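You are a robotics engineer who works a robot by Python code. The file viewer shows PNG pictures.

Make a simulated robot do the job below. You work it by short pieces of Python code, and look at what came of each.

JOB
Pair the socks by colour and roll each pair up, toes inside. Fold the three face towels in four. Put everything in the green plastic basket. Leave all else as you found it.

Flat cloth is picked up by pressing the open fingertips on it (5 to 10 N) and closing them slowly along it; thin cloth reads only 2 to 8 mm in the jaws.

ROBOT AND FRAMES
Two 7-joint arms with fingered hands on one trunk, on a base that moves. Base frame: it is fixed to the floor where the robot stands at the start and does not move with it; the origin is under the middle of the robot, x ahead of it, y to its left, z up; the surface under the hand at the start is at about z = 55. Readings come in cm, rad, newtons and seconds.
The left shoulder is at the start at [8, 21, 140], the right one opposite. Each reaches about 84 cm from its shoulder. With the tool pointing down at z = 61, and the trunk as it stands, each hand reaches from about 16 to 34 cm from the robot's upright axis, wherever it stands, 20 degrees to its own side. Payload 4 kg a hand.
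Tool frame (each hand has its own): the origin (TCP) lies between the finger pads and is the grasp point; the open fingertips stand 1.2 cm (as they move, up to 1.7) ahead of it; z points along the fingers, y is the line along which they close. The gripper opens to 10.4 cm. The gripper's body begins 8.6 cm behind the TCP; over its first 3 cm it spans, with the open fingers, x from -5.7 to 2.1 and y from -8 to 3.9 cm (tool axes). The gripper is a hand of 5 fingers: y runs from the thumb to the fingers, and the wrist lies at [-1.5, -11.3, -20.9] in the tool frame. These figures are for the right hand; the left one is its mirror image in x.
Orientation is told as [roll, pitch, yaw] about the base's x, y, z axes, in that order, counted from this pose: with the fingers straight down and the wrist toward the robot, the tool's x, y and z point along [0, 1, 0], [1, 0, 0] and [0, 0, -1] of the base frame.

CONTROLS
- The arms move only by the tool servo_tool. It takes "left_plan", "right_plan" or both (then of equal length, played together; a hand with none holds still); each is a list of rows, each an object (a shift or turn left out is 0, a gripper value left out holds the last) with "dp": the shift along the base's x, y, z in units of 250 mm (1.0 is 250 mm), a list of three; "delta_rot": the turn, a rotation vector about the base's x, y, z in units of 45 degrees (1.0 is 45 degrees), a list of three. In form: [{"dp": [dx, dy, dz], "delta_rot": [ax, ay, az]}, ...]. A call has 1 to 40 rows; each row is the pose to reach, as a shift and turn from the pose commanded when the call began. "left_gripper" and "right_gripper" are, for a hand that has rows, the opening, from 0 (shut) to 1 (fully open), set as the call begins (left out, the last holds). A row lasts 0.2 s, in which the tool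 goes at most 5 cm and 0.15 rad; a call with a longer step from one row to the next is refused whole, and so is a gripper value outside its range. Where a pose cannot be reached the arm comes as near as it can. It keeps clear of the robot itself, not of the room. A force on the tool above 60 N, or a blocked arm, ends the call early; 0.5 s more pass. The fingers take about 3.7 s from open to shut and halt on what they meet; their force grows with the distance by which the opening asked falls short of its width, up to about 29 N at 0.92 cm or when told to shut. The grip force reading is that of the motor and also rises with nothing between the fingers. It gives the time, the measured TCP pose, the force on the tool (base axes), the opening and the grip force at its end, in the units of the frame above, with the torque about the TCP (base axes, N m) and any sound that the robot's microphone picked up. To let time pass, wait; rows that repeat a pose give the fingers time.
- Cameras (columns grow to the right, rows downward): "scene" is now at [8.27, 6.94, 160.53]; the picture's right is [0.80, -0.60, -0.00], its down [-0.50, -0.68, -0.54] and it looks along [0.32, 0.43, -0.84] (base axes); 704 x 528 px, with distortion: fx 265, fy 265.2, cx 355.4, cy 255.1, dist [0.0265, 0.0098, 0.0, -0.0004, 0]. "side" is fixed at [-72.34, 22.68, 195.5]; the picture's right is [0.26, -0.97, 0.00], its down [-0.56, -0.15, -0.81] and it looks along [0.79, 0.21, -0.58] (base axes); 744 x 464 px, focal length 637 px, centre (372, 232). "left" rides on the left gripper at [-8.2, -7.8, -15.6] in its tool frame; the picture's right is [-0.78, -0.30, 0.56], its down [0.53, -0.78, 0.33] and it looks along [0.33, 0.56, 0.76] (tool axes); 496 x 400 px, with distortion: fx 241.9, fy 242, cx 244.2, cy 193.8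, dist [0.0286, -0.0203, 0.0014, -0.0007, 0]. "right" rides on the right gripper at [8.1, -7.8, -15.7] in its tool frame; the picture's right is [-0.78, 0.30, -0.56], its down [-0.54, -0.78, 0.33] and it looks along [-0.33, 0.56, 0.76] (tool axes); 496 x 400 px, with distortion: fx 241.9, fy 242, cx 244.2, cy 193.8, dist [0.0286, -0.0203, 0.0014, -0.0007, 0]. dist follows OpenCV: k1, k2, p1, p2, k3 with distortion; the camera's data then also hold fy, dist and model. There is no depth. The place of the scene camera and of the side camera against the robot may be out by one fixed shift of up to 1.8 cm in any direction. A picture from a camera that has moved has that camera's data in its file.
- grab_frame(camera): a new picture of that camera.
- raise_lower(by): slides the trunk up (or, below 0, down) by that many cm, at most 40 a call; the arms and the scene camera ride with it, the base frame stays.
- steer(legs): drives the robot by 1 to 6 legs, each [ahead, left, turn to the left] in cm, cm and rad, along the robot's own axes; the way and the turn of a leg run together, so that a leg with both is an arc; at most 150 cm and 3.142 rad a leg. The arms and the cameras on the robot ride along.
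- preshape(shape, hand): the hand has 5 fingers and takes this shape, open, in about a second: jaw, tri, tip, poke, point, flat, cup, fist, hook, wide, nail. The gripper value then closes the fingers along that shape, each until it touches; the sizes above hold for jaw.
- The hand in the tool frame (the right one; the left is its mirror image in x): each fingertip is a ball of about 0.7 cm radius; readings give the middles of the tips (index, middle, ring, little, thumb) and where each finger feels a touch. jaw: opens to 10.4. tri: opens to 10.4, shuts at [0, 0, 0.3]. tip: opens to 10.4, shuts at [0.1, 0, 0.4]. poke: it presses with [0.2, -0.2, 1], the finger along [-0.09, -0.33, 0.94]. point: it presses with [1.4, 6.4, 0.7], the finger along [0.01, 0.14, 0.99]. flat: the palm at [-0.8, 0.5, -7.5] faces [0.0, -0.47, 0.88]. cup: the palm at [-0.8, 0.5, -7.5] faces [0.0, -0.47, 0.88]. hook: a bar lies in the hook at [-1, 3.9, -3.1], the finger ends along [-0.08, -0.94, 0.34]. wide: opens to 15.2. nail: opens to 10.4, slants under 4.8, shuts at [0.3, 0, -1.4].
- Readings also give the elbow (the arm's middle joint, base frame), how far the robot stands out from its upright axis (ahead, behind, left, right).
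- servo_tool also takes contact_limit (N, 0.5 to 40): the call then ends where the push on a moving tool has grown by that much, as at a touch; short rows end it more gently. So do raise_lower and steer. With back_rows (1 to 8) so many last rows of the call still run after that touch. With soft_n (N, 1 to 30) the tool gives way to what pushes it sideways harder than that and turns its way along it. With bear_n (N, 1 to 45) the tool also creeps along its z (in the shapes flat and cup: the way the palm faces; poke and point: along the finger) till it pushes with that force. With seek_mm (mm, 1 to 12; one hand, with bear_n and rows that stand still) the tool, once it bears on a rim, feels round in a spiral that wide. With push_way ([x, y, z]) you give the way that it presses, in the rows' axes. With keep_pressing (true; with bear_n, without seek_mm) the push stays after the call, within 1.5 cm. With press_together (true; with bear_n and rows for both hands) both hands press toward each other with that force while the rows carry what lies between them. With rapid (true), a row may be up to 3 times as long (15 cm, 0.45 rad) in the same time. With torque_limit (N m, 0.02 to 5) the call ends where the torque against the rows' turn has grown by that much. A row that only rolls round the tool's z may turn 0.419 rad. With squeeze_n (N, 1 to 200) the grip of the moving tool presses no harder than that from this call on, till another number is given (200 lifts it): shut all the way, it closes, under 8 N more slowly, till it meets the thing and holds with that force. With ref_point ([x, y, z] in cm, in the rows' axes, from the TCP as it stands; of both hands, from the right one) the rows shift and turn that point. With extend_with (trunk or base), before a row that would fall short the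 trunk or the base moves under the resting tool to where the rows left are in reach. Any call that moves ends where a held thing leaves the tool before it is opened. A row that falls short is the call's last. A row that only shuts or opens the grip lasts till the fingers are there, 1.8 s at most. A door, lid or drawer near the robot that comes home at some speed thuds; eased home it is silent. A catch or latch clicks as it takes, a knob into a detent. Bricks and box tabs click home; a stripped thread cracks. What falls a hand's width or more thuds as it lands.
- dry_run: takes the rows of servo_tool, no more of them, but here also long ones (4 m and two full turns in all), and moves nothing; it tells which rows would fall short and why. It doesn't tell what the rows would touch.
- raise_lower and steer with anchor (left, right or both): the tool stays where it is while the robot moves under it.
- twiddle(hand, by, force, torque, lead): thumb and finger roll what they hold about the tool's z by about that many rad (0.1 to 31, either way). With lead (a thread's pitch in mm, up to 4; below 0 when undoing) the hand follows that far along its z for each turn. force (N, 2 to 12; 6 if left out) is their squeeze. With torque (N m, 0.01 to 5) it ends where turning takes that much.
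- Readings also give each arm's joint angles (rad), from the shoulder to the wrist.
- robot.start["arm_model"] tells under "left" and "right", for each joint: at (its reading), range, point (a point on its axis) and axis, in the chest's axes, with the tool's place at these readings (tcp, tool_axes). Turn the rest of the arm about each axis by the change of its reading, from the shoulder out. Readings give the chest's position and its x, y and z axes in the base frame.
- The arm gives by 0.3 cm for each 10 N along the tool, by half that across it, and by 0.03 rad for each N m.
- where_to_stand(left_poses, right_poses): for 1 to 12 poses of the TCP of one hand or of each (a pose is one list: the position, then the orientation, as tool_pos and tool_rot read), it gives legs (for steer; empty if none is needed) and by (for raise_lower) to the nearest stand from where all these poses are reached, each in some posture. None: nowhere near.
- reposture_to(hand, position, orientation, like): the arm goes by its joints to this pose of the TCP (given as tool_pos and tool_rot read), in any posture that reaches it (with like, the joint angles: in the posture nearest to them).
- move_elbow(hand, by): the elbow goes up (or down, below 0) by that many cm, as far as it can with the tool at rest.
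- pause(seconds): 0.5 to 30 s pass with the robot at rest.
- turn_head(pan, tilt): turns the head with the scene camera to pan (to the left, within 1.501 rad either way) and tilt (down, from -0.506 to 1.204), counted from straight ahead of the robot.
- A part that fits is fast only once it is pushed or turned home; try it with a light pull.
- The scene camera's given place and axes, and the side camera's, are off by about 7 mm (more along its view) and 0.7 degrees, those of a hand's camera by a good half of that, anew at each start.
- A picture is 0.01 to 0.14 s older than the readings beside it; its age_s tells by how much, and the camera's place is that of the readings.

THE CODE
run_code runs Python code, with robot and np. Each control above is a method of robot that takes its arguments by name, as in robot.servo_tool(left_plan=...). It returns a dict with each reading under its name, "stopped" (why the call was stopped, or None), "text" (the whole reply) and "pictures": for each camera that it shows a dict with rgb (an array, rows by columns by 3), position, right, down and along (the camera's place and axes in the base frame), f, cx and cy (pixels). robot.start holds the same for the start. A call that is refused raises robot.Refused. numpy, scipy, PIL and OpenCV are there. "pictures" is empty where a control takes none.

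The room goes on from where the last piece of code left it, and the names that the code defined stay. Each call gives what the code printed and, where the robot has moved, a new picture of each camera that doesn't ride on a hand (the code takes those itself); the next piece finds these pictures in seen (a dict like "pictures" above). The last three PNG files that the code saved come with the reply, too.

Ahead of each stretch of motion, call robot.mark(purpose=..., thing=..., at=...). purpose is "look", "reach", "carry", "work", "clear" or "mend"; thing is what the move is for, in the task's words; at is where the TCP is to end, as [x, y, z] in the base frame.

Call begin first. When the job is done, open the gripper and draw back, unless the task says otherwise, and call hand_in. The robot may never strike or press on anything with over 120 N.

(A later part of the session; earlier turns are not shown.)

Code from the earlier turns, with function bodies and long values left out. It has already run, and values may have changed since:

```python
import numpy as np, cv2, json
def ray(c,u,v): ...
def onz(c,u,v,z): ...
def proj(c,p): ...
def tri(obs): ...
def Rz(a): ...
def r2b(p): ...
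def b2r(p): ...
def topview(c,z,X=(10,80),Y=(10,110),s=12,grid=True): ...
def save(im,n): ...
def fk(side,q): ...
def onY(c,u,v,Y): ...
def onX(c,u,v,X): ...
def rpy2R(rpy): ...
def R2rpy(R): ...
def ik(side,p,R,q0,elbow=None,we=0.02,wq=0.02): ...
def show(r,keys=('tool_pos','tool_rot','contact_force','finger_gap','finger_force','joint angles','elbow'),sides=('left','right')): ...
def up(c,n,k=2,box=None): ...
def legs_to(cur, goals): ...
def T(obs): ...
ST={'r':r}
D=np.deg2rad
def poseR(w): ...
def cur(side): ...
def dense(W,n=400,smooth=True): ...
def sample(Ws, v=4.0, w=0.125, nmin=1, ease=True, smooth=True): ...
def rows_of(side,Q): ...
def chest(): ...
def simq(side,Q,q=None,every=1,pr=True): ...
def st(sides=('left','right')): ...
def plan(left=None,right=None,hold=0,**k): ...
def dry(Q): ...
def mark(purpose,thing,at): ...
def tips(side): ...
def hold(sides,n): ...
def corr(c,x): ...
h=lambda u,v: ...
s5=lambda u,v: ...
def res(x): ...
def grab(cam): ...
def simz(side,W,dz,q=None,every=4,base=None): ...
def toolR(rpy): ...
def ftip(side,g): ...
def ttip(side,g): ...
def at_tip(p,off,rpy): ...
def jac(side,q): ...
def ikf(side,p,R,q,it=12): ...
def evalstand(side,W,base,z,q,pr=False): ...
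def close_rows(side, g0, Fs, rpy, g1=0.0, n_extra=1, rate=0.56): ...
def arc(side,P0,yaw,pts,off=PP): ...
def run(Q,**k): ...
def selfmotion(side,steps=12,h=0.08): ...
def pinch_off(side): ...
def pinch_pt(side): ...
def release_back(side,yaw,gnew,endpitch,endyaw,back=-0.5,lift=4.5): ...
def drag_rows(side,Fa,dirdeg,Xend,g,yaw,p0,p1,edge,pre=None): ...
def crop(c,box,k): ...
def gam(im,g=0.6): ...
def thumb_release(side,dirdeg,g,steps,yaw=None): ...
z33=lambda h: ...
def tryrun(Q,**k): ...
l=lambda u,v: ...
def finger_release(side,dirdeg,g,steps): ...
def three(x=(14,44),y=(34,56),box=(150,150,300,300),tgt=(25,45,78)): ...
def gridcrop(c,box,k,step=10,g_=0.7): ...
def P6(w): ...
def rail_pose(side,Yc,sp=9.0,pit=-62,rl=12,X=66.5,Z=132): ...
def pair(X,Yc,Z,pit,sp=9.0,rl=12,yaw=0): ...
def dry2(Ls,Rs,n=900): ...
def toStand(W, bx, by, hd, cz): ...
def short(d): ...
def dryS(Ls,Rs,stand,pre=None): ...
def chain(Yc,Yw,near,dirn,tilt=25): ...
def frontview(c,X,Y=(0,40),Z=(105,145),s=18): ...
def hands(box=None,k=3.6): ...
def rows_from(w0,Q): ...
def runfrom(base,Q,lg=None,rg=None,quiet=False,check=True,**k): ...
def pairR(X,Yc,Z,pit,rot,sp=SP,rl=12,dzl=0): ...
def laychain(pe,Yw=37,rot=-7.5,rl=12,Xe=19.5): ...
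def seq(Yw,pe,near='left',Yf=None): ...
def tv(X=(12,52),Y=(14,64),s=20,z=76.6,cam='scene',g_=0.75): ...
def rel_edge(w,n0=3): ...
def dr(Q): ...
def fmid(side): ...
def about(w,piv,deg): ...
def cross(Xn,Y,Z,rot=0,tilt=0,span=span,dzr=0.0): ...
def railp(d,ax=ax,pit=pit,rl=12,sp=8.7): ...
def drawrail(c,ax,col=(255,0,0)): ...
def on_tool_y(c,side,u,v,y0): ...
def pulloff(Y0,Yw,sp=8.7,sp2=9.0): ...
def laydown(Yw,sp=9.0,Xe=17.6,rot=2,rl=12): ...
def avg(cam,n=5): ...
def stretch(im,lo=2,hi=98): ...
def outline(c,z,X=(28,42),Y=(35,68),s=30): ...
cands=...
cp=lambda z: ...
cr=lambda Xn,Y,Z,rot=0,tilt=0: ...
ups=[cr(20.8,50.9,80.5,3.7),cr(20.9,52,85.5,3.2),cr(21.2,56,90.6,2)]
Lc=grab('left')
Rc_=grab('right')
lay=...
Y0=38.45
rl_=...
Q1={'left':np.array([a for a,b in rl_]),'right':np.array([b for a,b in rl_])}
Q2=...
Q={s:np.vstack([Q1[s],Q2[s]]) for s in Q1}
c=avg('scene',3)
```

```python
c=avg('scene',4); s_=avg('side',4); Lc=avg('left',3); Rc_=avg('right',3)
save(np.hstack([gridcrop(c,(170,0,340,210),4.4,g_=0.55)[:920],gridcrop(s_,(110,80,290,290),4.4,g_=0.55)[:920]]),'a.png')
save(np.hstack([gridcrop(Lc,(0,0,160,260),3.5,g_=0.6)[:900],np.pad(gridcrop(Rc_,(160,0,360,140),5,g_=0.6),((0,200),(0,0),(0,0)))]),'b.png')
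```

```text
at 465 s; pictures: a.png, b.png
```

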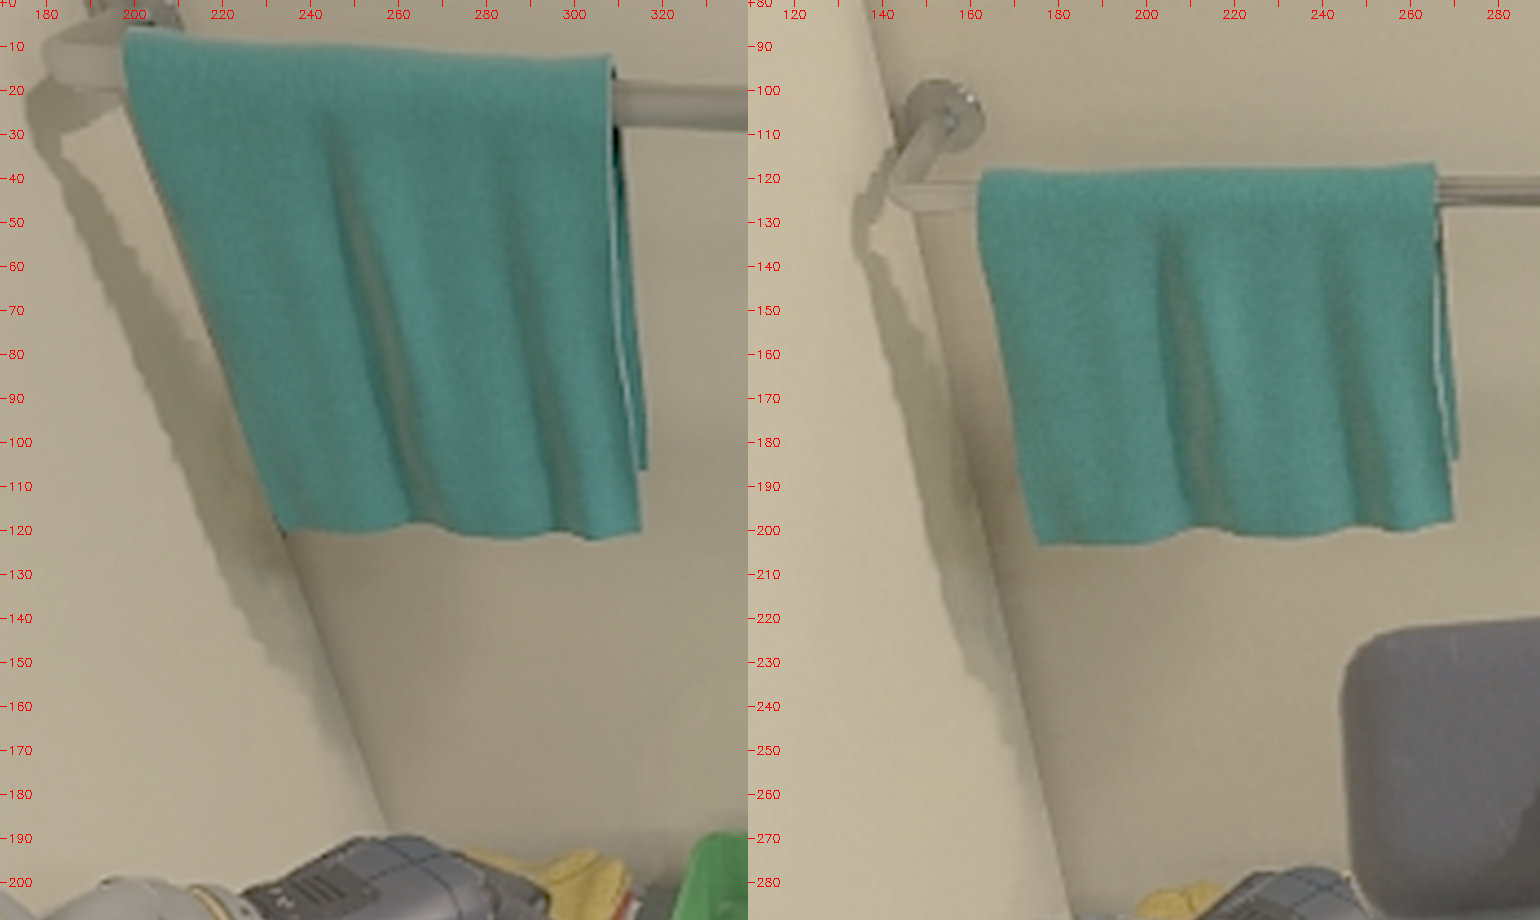

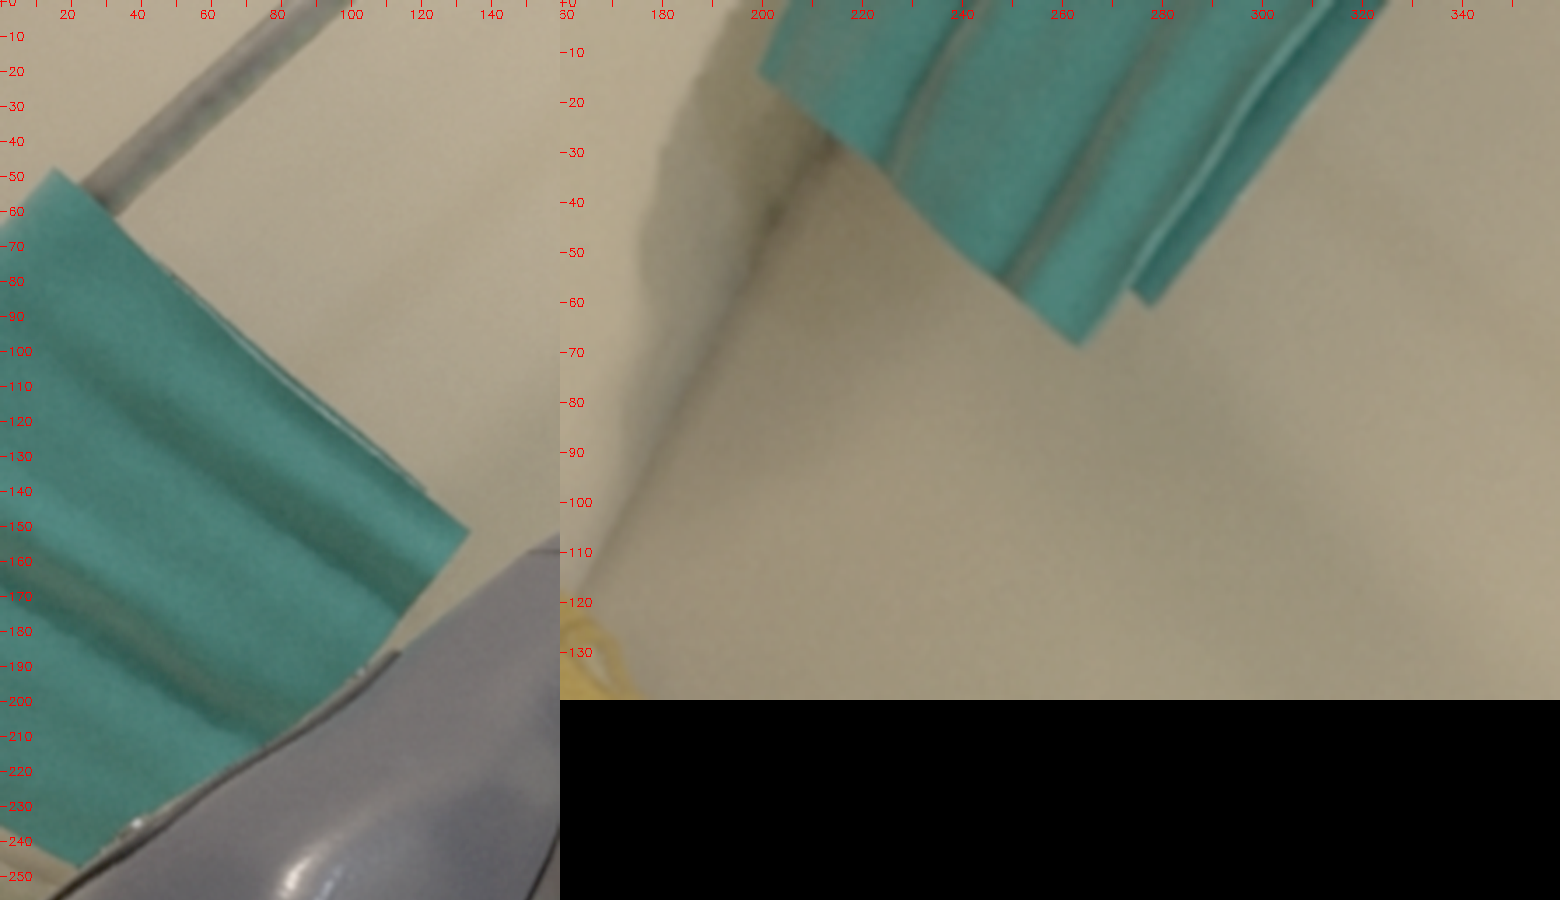

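```python
print('front right',T([(c,315,120),(s_,269.5,197.5),(Lc,133.5,151.5),(Rc_,263,68.5)]))
print('back right',T([(c,316.5,106),(s_,271,183.5),(Rc_,277.5,61)]))
print('front left',T([(c,233.5,119.5),(s_,175,203),(Rc_,199,14.5)]))
print('top right',T([(c,308.5,11.5),(s_,266,116.5),(Lc,15,47.5)]))
print('top left',T([(c,199,6),(s_,164,118.5)]))
print('rail corner',T([(c,184,14),(s_,145,124)]))
# wall corner: azimuths
def az(cc,u,v):
    o,rr=ray(cc,u,v); o=b2r(o); rr=b2r(rr); return o,rr
L=[az(c,250,165),az(s_,172,235),az(Rc_,178,90)]
M=np.array([[rr[1],-rr[0]] for o,rr in L]); b_=np.array([rr[1]*o[0]-rr[0]*o[1] for o,rr in L]); print('wall corner',np.linalg.lstsq(M,b_,rcond=None)[0], [o.round(1) for o,rr in L])
```

```text
front right (array([ 64.8,  65.2, 112.8]), [0.25, 0.07, 0.24, 0.21])
back right (array([ 67.3,  65.2, 115.3]), [0.2, 0.2, 0.02])
front left (array([ 64.6,  88.4, 111.2]), [0.23, 0.25, 0.06])
top right (array([ 65.7,  64.4, 133.6]), [0.19, 0.16, 0.03])
top left (array([ 64.3,  86.8, 133.6]), [0.31, 0.31])
rail corner (array([ 65.1,  91.5, 131.9]), [0.16, 0.16])
wall corner [74.87482721 94.85729054] [array([ -5.5,  44.5, 146.1]), array([-64.1,  39.8, 195.8]), array([ 22. ,  32.6, 117. ])]
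at 465 s; pictures: none, as the robot has not moved
```

```python
def zdir(pit,yaw=2): return np.array([-np.sin(D(pit))*np.cos(D(yaw)),-np.sin(D(pit))*np.sin(D(yaw)),-np.cos(D(pit))])
axL=np.array([65.4,84.2,132.05]); axR=np.array([65.95,67.2,132.05]); pL_,pR_=-84,-47; rL,rR=0,13
def tp(d): return list(axL-d*zdir(pL_))+[rL,pL_,2], list(axR-d*zdir(pR_))+[rR,pR_,2]
def P2(X,Yc,Z,pl,pr,rl,rr,rot=2,sp=8.6):
    a,b=pairR(X,Yc,Z,0,rot,sp=sp); a=list(a); b=list(b); a[3]=rl;a[4]=pl;b[3]=rr;b[4]=pr; return a,b
Yt=64.7
seq=[([43,79,120,0,-55,-10],[45,58,124,8,-38,18]),tp(7),tp(0.45),tp(3.1),P2(57.5,75.5,139,-72,-48,-1,13),P2(49,74,141,-64,-48,-4,15),P2(43,71,133,-56,-46,-7,16),P2(43,66,115,-46,-42,-9,16),P2(43,Yt,103,-41,-40,-9,16,sp=8.9),P2(31,Yt,91,-36,-36,-9,16,sp=8.9),P2(17.8,Yt,77.7,-32,-32,-9,16,sp=8.9),P2(14.9,Yt,81.7,-26,-26,-9,16,sp=8.9)]
dY=Yt-51
a,b=cands[3]
seq+=[(list(np.array(p)+[0,dY,0,0,0,0]),list(np.array(q)+[0,dY,0,0,0,0])) for p,q in zip(a,b)]
seq+=[cr(20.3,Yt,82,2),cr(20.3,Yt,77.7,2),cr(20.8,Yt+5.5,90,2),cr(21.3,Yt-1,85.6,2,10),cr(20.2,55.5,78.5,2,21),cr(20.2,53,80,2,14)]
for stand in [(-16.7,51.5,0,126),(-16.7,55,0,126),(-16,55,5,126),(-14.5,55,0,126),(-15,55,3,129),(-17,54,8,126),(-16,56,0,131)]:
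    print(stand,dryS([p for p,q in seq],[q for p,q in seq],stand))
```

```text
(-16.7, 51.5, 0, 126) right : row 3 (row 3: joint 4 at its end (1 is at the shoulder); short by 2.7 cm and 0.0 rad
(-16.7, 55, 0, 126) OK
(-16, 55, 5, 126) OK
(-14.5, 55, 0, 126) OK
(-15, 55, 3, 129) OK
(-17, 54, 8, 126) OK
(-16, 56, 0, 131) left : row 16, 17, 18, 19, 20, 21 (row 16: joint 1 at its end (1 is at the shoulder); short by 0.9 cm and 0.087 rad
at 465 s; pictures: scene, side
```

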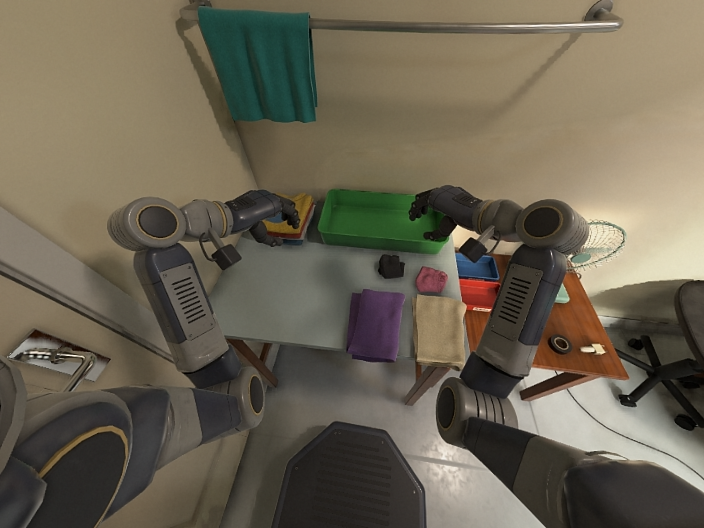

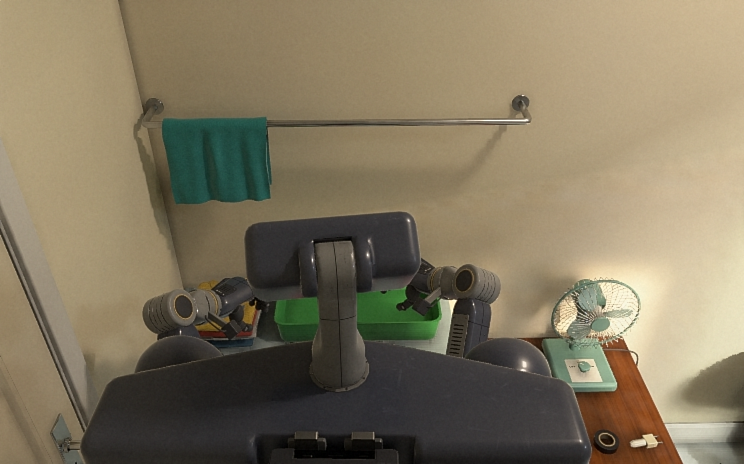

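```python
stand=(-16,54.6,4,125.87)
midL,midR=[45,78,122,0,-58,-3],[46,58,125,9,-40,16]
tl,tr=toStand([midL],*stand)[0],toStand([midR],*stand)[0]; print(np.round(tl,1),np.round(tr,1))
Q=plan(left=[tl],right=[tr]); _=simq('left',Q['left'],every=3)
mark('reach','teal face towel',tp(0.45)[0])
r=tryrun(Q,lg=4.2,rg=4.2)
print(r['stands out'], b2r(r['left_elbow']))
```

```text
[ 45.8  62.9 122.    0.  -58.   -7.1] [ 45.4  42.9 125.    9.  -40.   11.9]
[ 32.  64. 107.   0. -25. -30.] [ 0.14  0.39  0.28  2.06  0.7  -1.64 -0.6 ] 0.0 [ 1. 66. 97.]
[ 39.  63. 114.   0. -40. -19.] [ 0.03  0.46  0.28  2.03  0.58 -1.3  -0.47] 0.0 [ 3. 65. 98.]
[ 45.  63. 121.   0. -56.  -8.] [-0.11  0.54  0.27  1.93  0.34 -0.9  -0.35] 0.0 [ 5. 63. 99.]
[ 46.  63. 122.   0. -58.  -7.] [-0.13  0.56  0.27  1.9   0.3  -0.84 -0.33] 0.0 [ 5. 62. 99.]
t 466.8 stopped: None chest z 125.89
  left [45.9, 62.9, 122.0, -0.2, -57.9, -7.2] F [-2.0, 0.1, -2.2] gap 4.17 gf 0.1 q [-0.15, 0.56, 0.28, 1.91, 0.3, -0.85, -0.33] elb [5.0, 62.0, 100.0]
  right [45.5, 42.9, 125.0, 8.9, -40.0, 11.9] F [-0.5, -0.5, -1.5] gap 4.15 gf 0.0 q [-0.5, 0.94, 0.25, 1.71, -0.06, -1.28, -0.05] elb [11.0, 34.0, 107.0]
[67.0, 27.0, 29.0, 30.0] [ 5.05884271 62.27084479 99.5       ]
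at 467 s; pictures: scene, side
```

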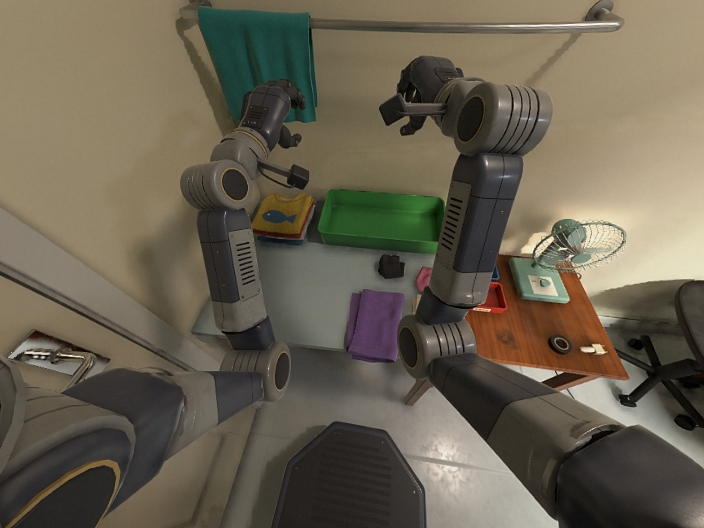

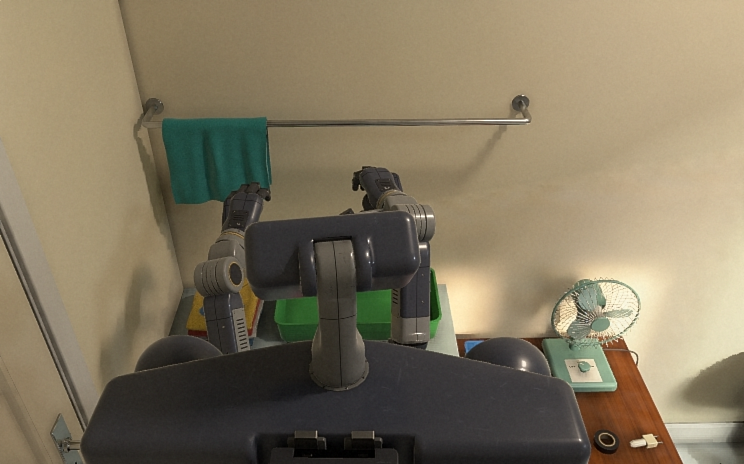

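```python
S_old=avg('scene',3); R_old=avg('right',3); L_old=avg('left',3)
lg_=legs_to(ST['r']['robot x, y, heading'],[(stand[0],stand[1],D(stand[2]))]); print(lg_)
ST['r']=robot.steer(legs=lg_); st(); print(ST['r']['robot x, y, heading'], b2r(list(ST['r']['robot x, y, heading'][:2])+[0]), ST['r']['stands out'])
Q=plan(left=[[53,82.5,129,0,-76,2],tp(6)[0]],right=[[55,64.5,135,12,-45,6],tp(6)[1]])
Qf=plan(left=[[53,82.5,129,0,-76,2],tp(6)[0],tp(0.45)[0]],right=[[55,64.5,135,12,-45,6],tp(6)[1],tp(0.45)[1]]); dry(Qf)
_=simq('left',Qf['left'],every=2); _=simq('right',Qf['right'],every=2)
```

```text
[[1.0266368220256583, 10.709919137823919, 0.07086472770829394]]
t 468.6 stopped: None chest z 125.89
  left [45.1, 78.0, 122.0, 0.0, -58.1, -3.4] F [-1.3, 0.2, -0.2] gap 4.17 gf 0.1 q [-0.15, 0.56, 0.28, 1.91, 0.3, -0.84, -0.34] elb [4.0, 74.0, 99.0]
  right [46.0, 58.0, 124.9, 8.8, -40.0, 16.1] F [-0.8, -0.4, 0.1] gap 4.15 gf 0.0 q [-0.5, 0.94, 0.25, 1.71, -0.06, -1.28, -0.06] elb [12.0, 47.0, 107.0]
[-29.87, 48.66, 0.32] [-16.46308456  54.67155885   0.        ] [67.0, 27.0, 29.0, 30.0]
rows 9 every row is in reach
left fingertips at the last pose, as now bent (base frame): [[42.1, 97.5, 134.9], [41.6, 99.2, 134.9], [40.8, 100.7, 134.9], [39.2, 101.7, 135.3], [41.3, 97.9, 129.2]]
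right fingertips at the last pose, as now bent (base frame): [[48.1, 82.9, 134.3], [48.8, 81.4, 134.0], [49.3, 79.9, 133.9], [49.4, 78.0, 134.8], [44.6, 81.2, 130.1]]
[ 46.  79. 123.   0. -60.  -3.] [-0.14  0.57  0.28  1.88  0.32 -0.79 -0.36] 0.0 [  5.  75. 100.]
[ 49.  81. 126.   0. -68.   1.] [-0.1   0.64  0.26  1.74  0.38 -0.58 -0.43] 0.0 [  7.  75. 101.]
[ 54.  83. 130.   0. -78.   2.] [ 0.04  0.76  0.11  1.49  0.59 -0.3  -0.58] 0.0 [ 10.  78. 103.]
[ 60.  84. 133.   0. -84.   2.] [ 0.3   0.99 -0.35  1.12  0.79  0.06 -0.47] 0.0 [ 13.  85. 108.]
[ 65.  84. 132.   0. -84.   2.] [ 0.31  1.16 -0.55  0.82  0.78  0.24 -0.28] 0.0 [ 15.  87. 112.]
[ 47.  59. 126.   9. -41.  15.] [-0.51  0.99  0.23  1.65 -0.1  -1.26 -0.03] 0.0 [ 13.  48. 108.]
[ 51.  62. 132.  11. -43.  10.] [-0.53  1.19  0.19  1.41 -0.24 -1.16  0.09] 0.0 [ 15.  50. 113.]
[ 56.  65. 135.  12. -45.   5.] [-0.53  1.36  0.16  1.07 -0.38 -0.97  0.25] 0.0 [ 17.  51. 118.]
[ 62.  67. 136.  13. -47.   2.] [-0.48  1.54  0.13  0.63 -0.53 -0.72  0.45] 0.0 [ 19.  50. 123.]
[ 66.  67. 132.  13. -47.   2.] [-0.44  1.57  0.12  0.42 -0.59 -0.55  0.57] 0.0 [ 19.  49. 124.]
at 469 s; pictures: scene, side
```

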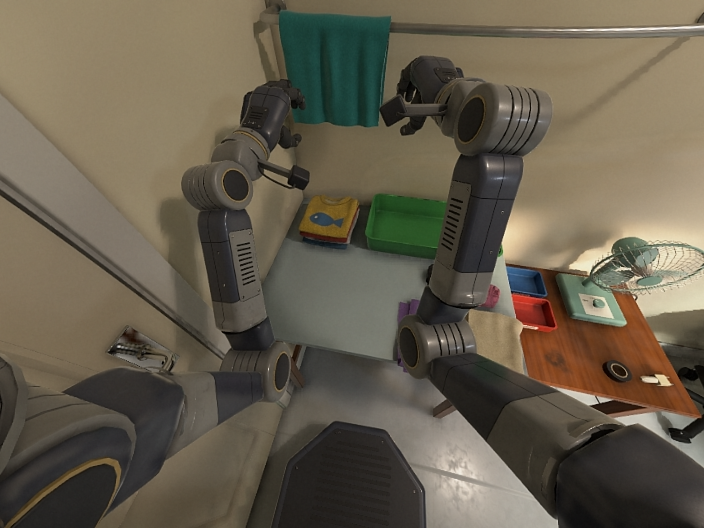

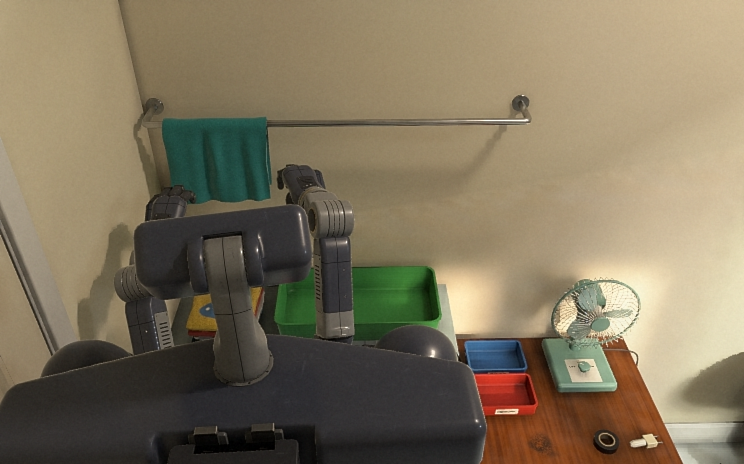

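```python
def elbows(side,Q,q=None):
    c_,Rc=chest(); q=np.array(ST['r'][side+'_joint angles']) if q is None else q; out=[]
    for w in Q:
        p,Rr=poseR(w); q,e,el=ik(side,Rc.T@(p-c_),Rc.T@Rr,q,wq=0.05); out.append(b2r(Rc@el+c_))
    return np.array(out),q
for pL_ in (-76,-80,-84):
    for rL in (0,3,6):
        rR=16
        W=[([53,82.5,129,rL,pL_+10,5],[55,64.5,135,14,-45,6]),tp(6),tp(0.45)]
        Qf=plan(left=[p for p,q in W],right=[q for p,q in W])
        el,q=elbows('left',Qf['left']); 
        W2=[tp(0.45),tp(3.1),P2(57.5,75.5,139,-68,-48,rL-1,16),P2(49,74,141,-60,-48,1,17),P2(43,71,133,-54,-46,0,18),P2(43,66,115,-46,-42,0,18),P2(43,Yt,103,-42,-39,0,18,sp=8.9),P2(31,Yt,91,-38,-34,0,18,sp=8.9),P2(17.8,Yt,77.7,-34,-30,0,18,sp=8.9)]
        Q2=sample({'left':[p for p,q_ in W2],'right':[q_ for p,q_ in W2]})
        el2,q2=elbows('left',Q2['left'],q)
        print(pL_,rL,el[-1].round(0),q.round(2),'| max later',el2[np.argmax(el2[:,1])].round(0),el2[-1].round(0),q2.round(2))
```

```text
-76 0 [ 16.  84. 112.] [ 0.21  1.14 -0.25  0.9   0.75 -0.05 -0.49] | max later [ 15.  82. 110.] [-29.  71. 104.] [ 0.21 -0.68 -0.12  1.65 -0.43  0.28  0.3 ]
-76 3 [ 16.  81. 111.] [ 0.12  1.12 -0.09  0.91  0.48 -0.06 -0.39] | max later [ 15.  80. 110.] [-29.  70. 104.] [ 0.23 -0.68 -0.13  1.65 -0.48  0.28  0.34]
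-76 6 [ 16.  79. 111.] [ 0.04  1.12  0.04  0.92  0.24 -0.07 -0.3 ] | max later [ 16.  78. 110.] [-29.  70. 104.] [ 0.25 -0.68 -0.13  1.65 -0.53  0.29  0.38]
-80 0 [ 15.  86. 112.] [ 0.27  1.15 -0.41  0.87  0.71  0.1  -0.32] | max later [ 14.  85. 110.] [-30.  72. 104.] [ 0.17 -0.68 -0.11  1.65 -0.32  0.27  0.21]
-80 3 [ 16.  83. 111.] [ 0.17  1.12 -0.2   0.88  0.47  0.07 -0.29] | max later [ 15.  82. 109.] [-29.  71. 104.] [ 0.2  -0.68 -0.12  1.65 -0.41  0.27  0.28]
-80 6 [ 16.  80. 111.] [ 0.07  1.1  -0.02  0.89  0.25  0.06 -0.25] | max later [ 15.  79. 109.] [-29.  70. 104.] [ 0.23 -0.68 -0.13  1.65 -0.49  0.28  0.34]
-84 0 [ 15.  86. 112.] [ 0.28  1.15 -0.47  0.82  0.62  0.23 -0.19] | max later [ 14.  86. 110.] [-30.  72. 104.] [ 0.14 -0.68 -0.11  1.65 -0.25  0.26  0.15]
-84 3 [ 15.  83. 111.] [ 0.18  1.11 -0.26  0.83  0.42  0.19 -0.2 ] | max later [ 14.  83. 109.] [-29.  71. 104.] [ 0.18 -0.68 -0.12  1.65 -0.36  0.27  0.24]
-84 6 [ 16.  80. 110.] [ 0.08  1.1  -0.06  0.84  0.22  0.18 -0.19] | max later [ 15.  80. 109.] [-29.  71. 104.] [ 0.22 -0.68 -0.12  1.65 -0.45  0.28  0.31]
at 469 s; pictures: none, as the robot has not moved
```

```python
pL_,rL,rR=-83,5,16
W=[([53,82.5,129,rL,pL_+10,5],[55,64.5,135,14,-45,6]),tp(6)]
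Q=plan(left=[p for p,q in W],right=[q for p,q in W])
r=tryrun(Q,lg=4.2,rg=4.2)
Lc=avg('left',3); Rc_=avg('right',3)
axm=np.array([65.68,75.7,132.05])
save(np.hstack([drawrail(Lc,axm),drawrail(Rc_,axm)]),'a.png')
save(np.vstack([gam(frontview(Lc,64.3,Y=(61,93),Z=(124,136),s=45),0.6),gam(frontview(Rc_,64.3,Y=(61,93),Z=(124,136),s=45),0.6)]),'b.png')
print(b2r(Lc['position']),b2r(Rc_['position']),r['stands out'])
```

```text
t 470.5 stopped: None chest z 125.89
  left [59.4, 83.9, 132.8, 3.9, -83.0, 3.1] F [-1.1, 2.1, -1.3] gap 4.17 gf 0.2 q [0.08, 0.93, -0.01, 1.21, 0.31, -0.04, -0.3] elb [13.0, 80.0, 106.0]
  right [61.5, 67.0, 136.2, 15.9, -46.9, 2.0] F [-0.4, -1.9, -2.5] gap 4.15 gf 0.0 q [-0.48, 1.5, 0.16, 0.73, -0.44, -0.74, 0.38] elb [18.0, 50.0, 122.0]
[ 43.95338061  74.04480976 127.29047911] [ 43.86226084  70.15968689 142.24713671] [82.0, 27.0, 30.0, 30.0]
at 471 s; pictures: scene, side, a.png, b.png
```

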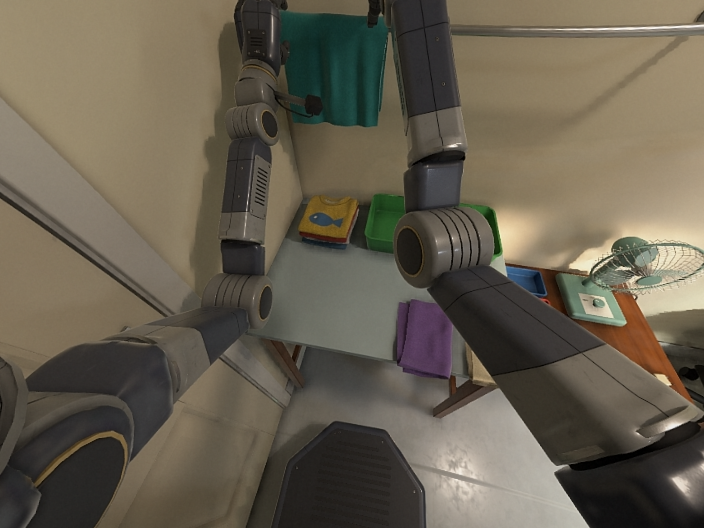

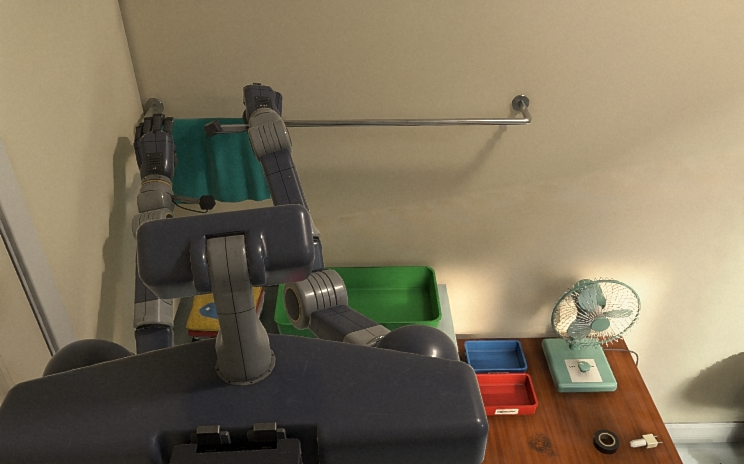

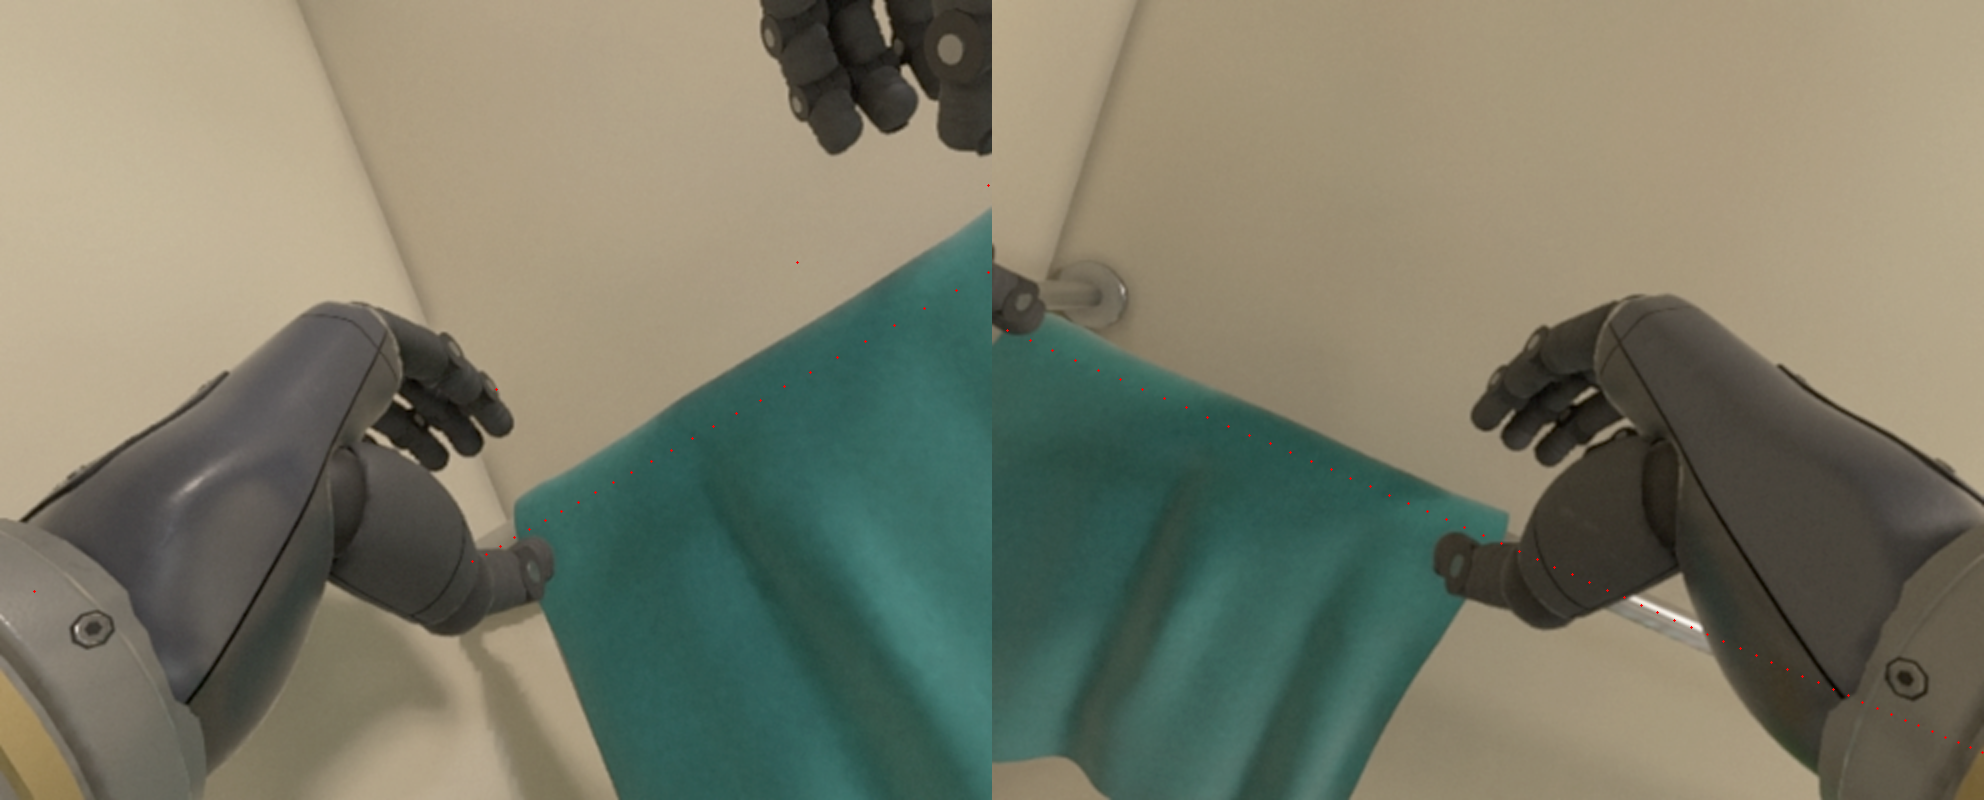

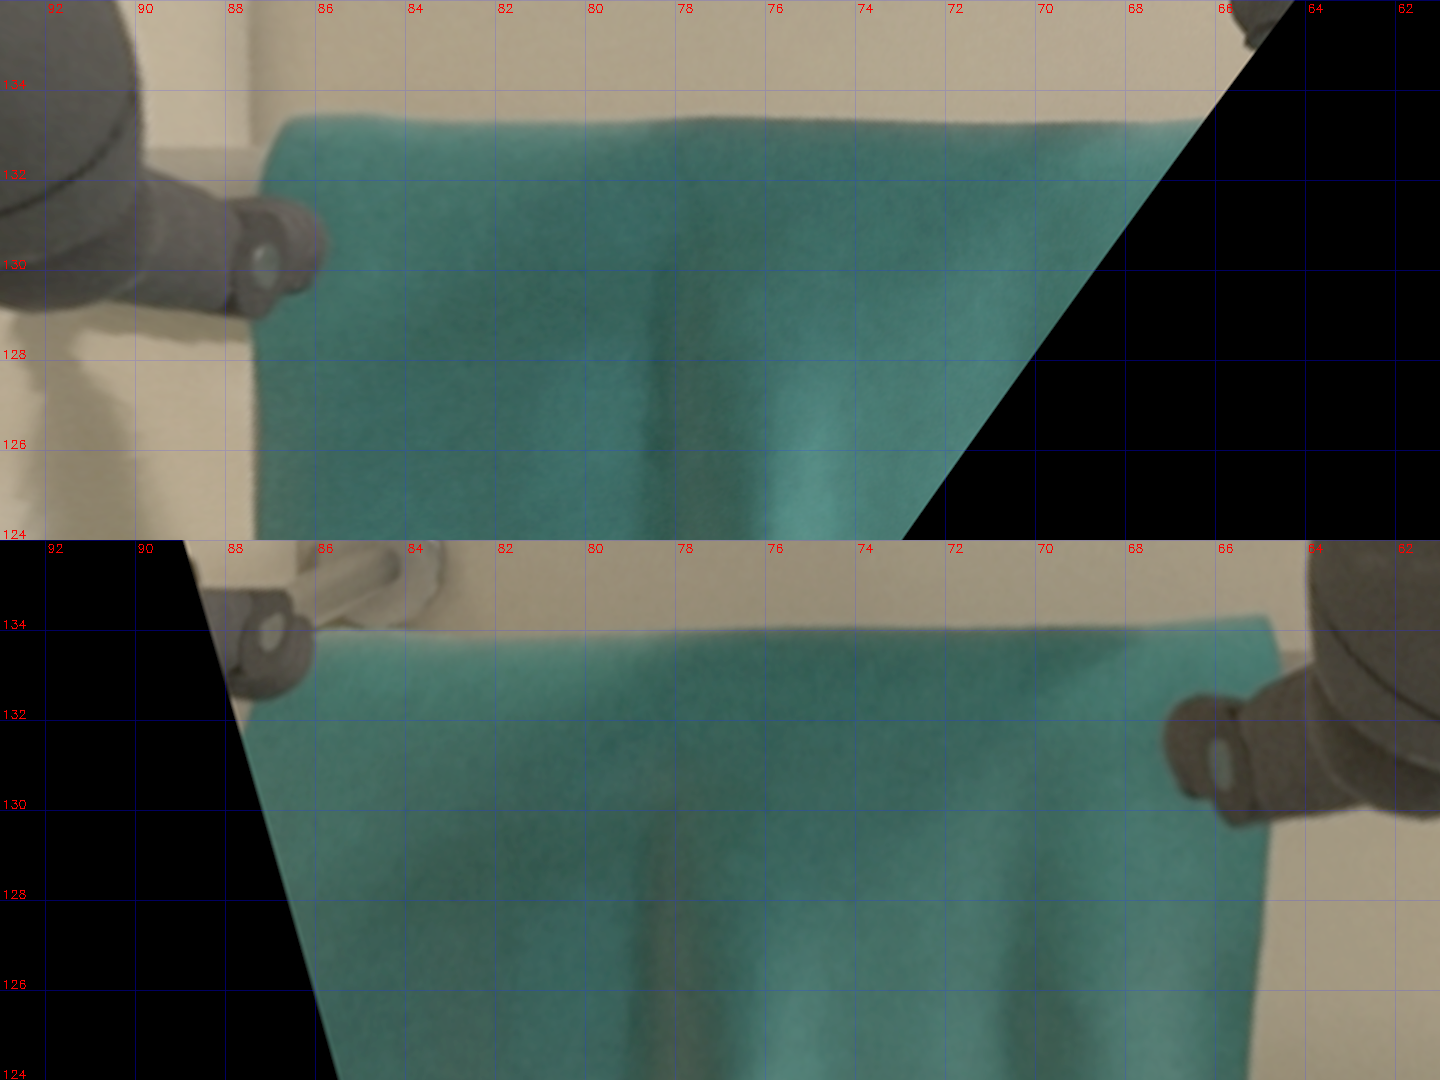

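```python
axL=np.array([65.4,84.2,132.05]); axR=np.array([65.9,67.3,132.1])
gp=tp(0.5)
Q=plan(left=[gp[0]],right=[gp[1]],v=1.6)
r=tryrun(Q,lg=4.2,rg=4.2)
if r is not None:
    im0=hands()
    basep={'left':np.array(gp[0]),'right':np.array(gp[1])}
    r=runfrom(basep,{s:np.array([basep[s]]*9) for s in basep},lg=0,rg=0,squeeze_n=6)
    for s in ('left','right'):
        t=np.array(ST['r'][s+'_fingertips']); print(s,np.linalg.norm(t[0]-t[4]).round(2),t.round(2).tolist()); print(b2r(tips(s)).round(1).tolist())
    save(np.vstack([im0,hands()]),'a.png')
    c=grab('scene'); s_=grab('side')
    save(np.vstack([gam(frontview(c,64.7,Y=(56,96),Z=(108,138),s=20),0.6),gam(frontview(s_,64.7,Y=(56,96),Z=(108,138),s=20),0.6)]),'b.png')
```

```text
t 472.7 stopped: None chest z 125.89
  left [65.0, 84.2, 132.1, 4.0, -82.9, 2.9] F [-1.7, 2.1, -0.3] gap 4.17 gf 0.1 q [0.11, 1.09, -0.12, 0.88, 0.33, 0.13, -0.25] elb [15.0, 81.0, 110.0]
  right [65.5, 67.2, 132.4, 15.8, -46.9, 2.0] F [0.9, -1.5, -0.5] gap 4.15 gf 0.1 q [-0.44, 1.53, 0.16, 0.5, -0.48, -0.56, 0.46] elb [19.0, 49.0, 123.0]
t 476.5 stopped: None chest z 125.89
  left [64.8, 84.2, 132.5, 5.5, -83.3, 1.5] F [-2.4, 2.1, 2.6] gap 1.0 gf 5.5 q [0.11, 1.09, -0.12, 0.88, 0.33, 0.13, -0.25] elb [15.0, 81.0, 110.0]
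  right [65.4, 67.2, 132.7, 15.8, -47.2, 2.1] F [1.8, -1.3, 1.9] gap 1.43 gf 6.1 q [-0.43, 1.54, 0.16, 0.49, -0.48, -0.55, 0.46] elb [19.0, 49.0, 123.0]
left 3.45 [[-0.69, 1.44, 0.46], [1.22, 1.48, 0.52], [2.74, 1.17, 0.19], [4.3, 0.8, -1.19], [0.02, -1.94, 0.39]]
[[65.5, 83.5, 133.9], [65.3, 85.4, 133.9], [64.8, 86.9, 133.7], [63.2, 88.3, 133.5], [65.0, 84.2, 130.5]]
right 3.22 [[0.57, 1.38, 0.48], [-1.13, 1.46, 0.54], [-2.82, 1.44, 0.11], [-4.26, 0.94, -1.34], [-0.03, -1.77, 0.21]]
[[66.6, 67.9, 133.5], [67.1, 66.3, 133.2], [67.2, 64.6, 133.1], [66.2, 62.8, 133.5], [64.4, 67.2, 131.2]]
at 477 s; pictures: scene, side, a.png, b.png
```

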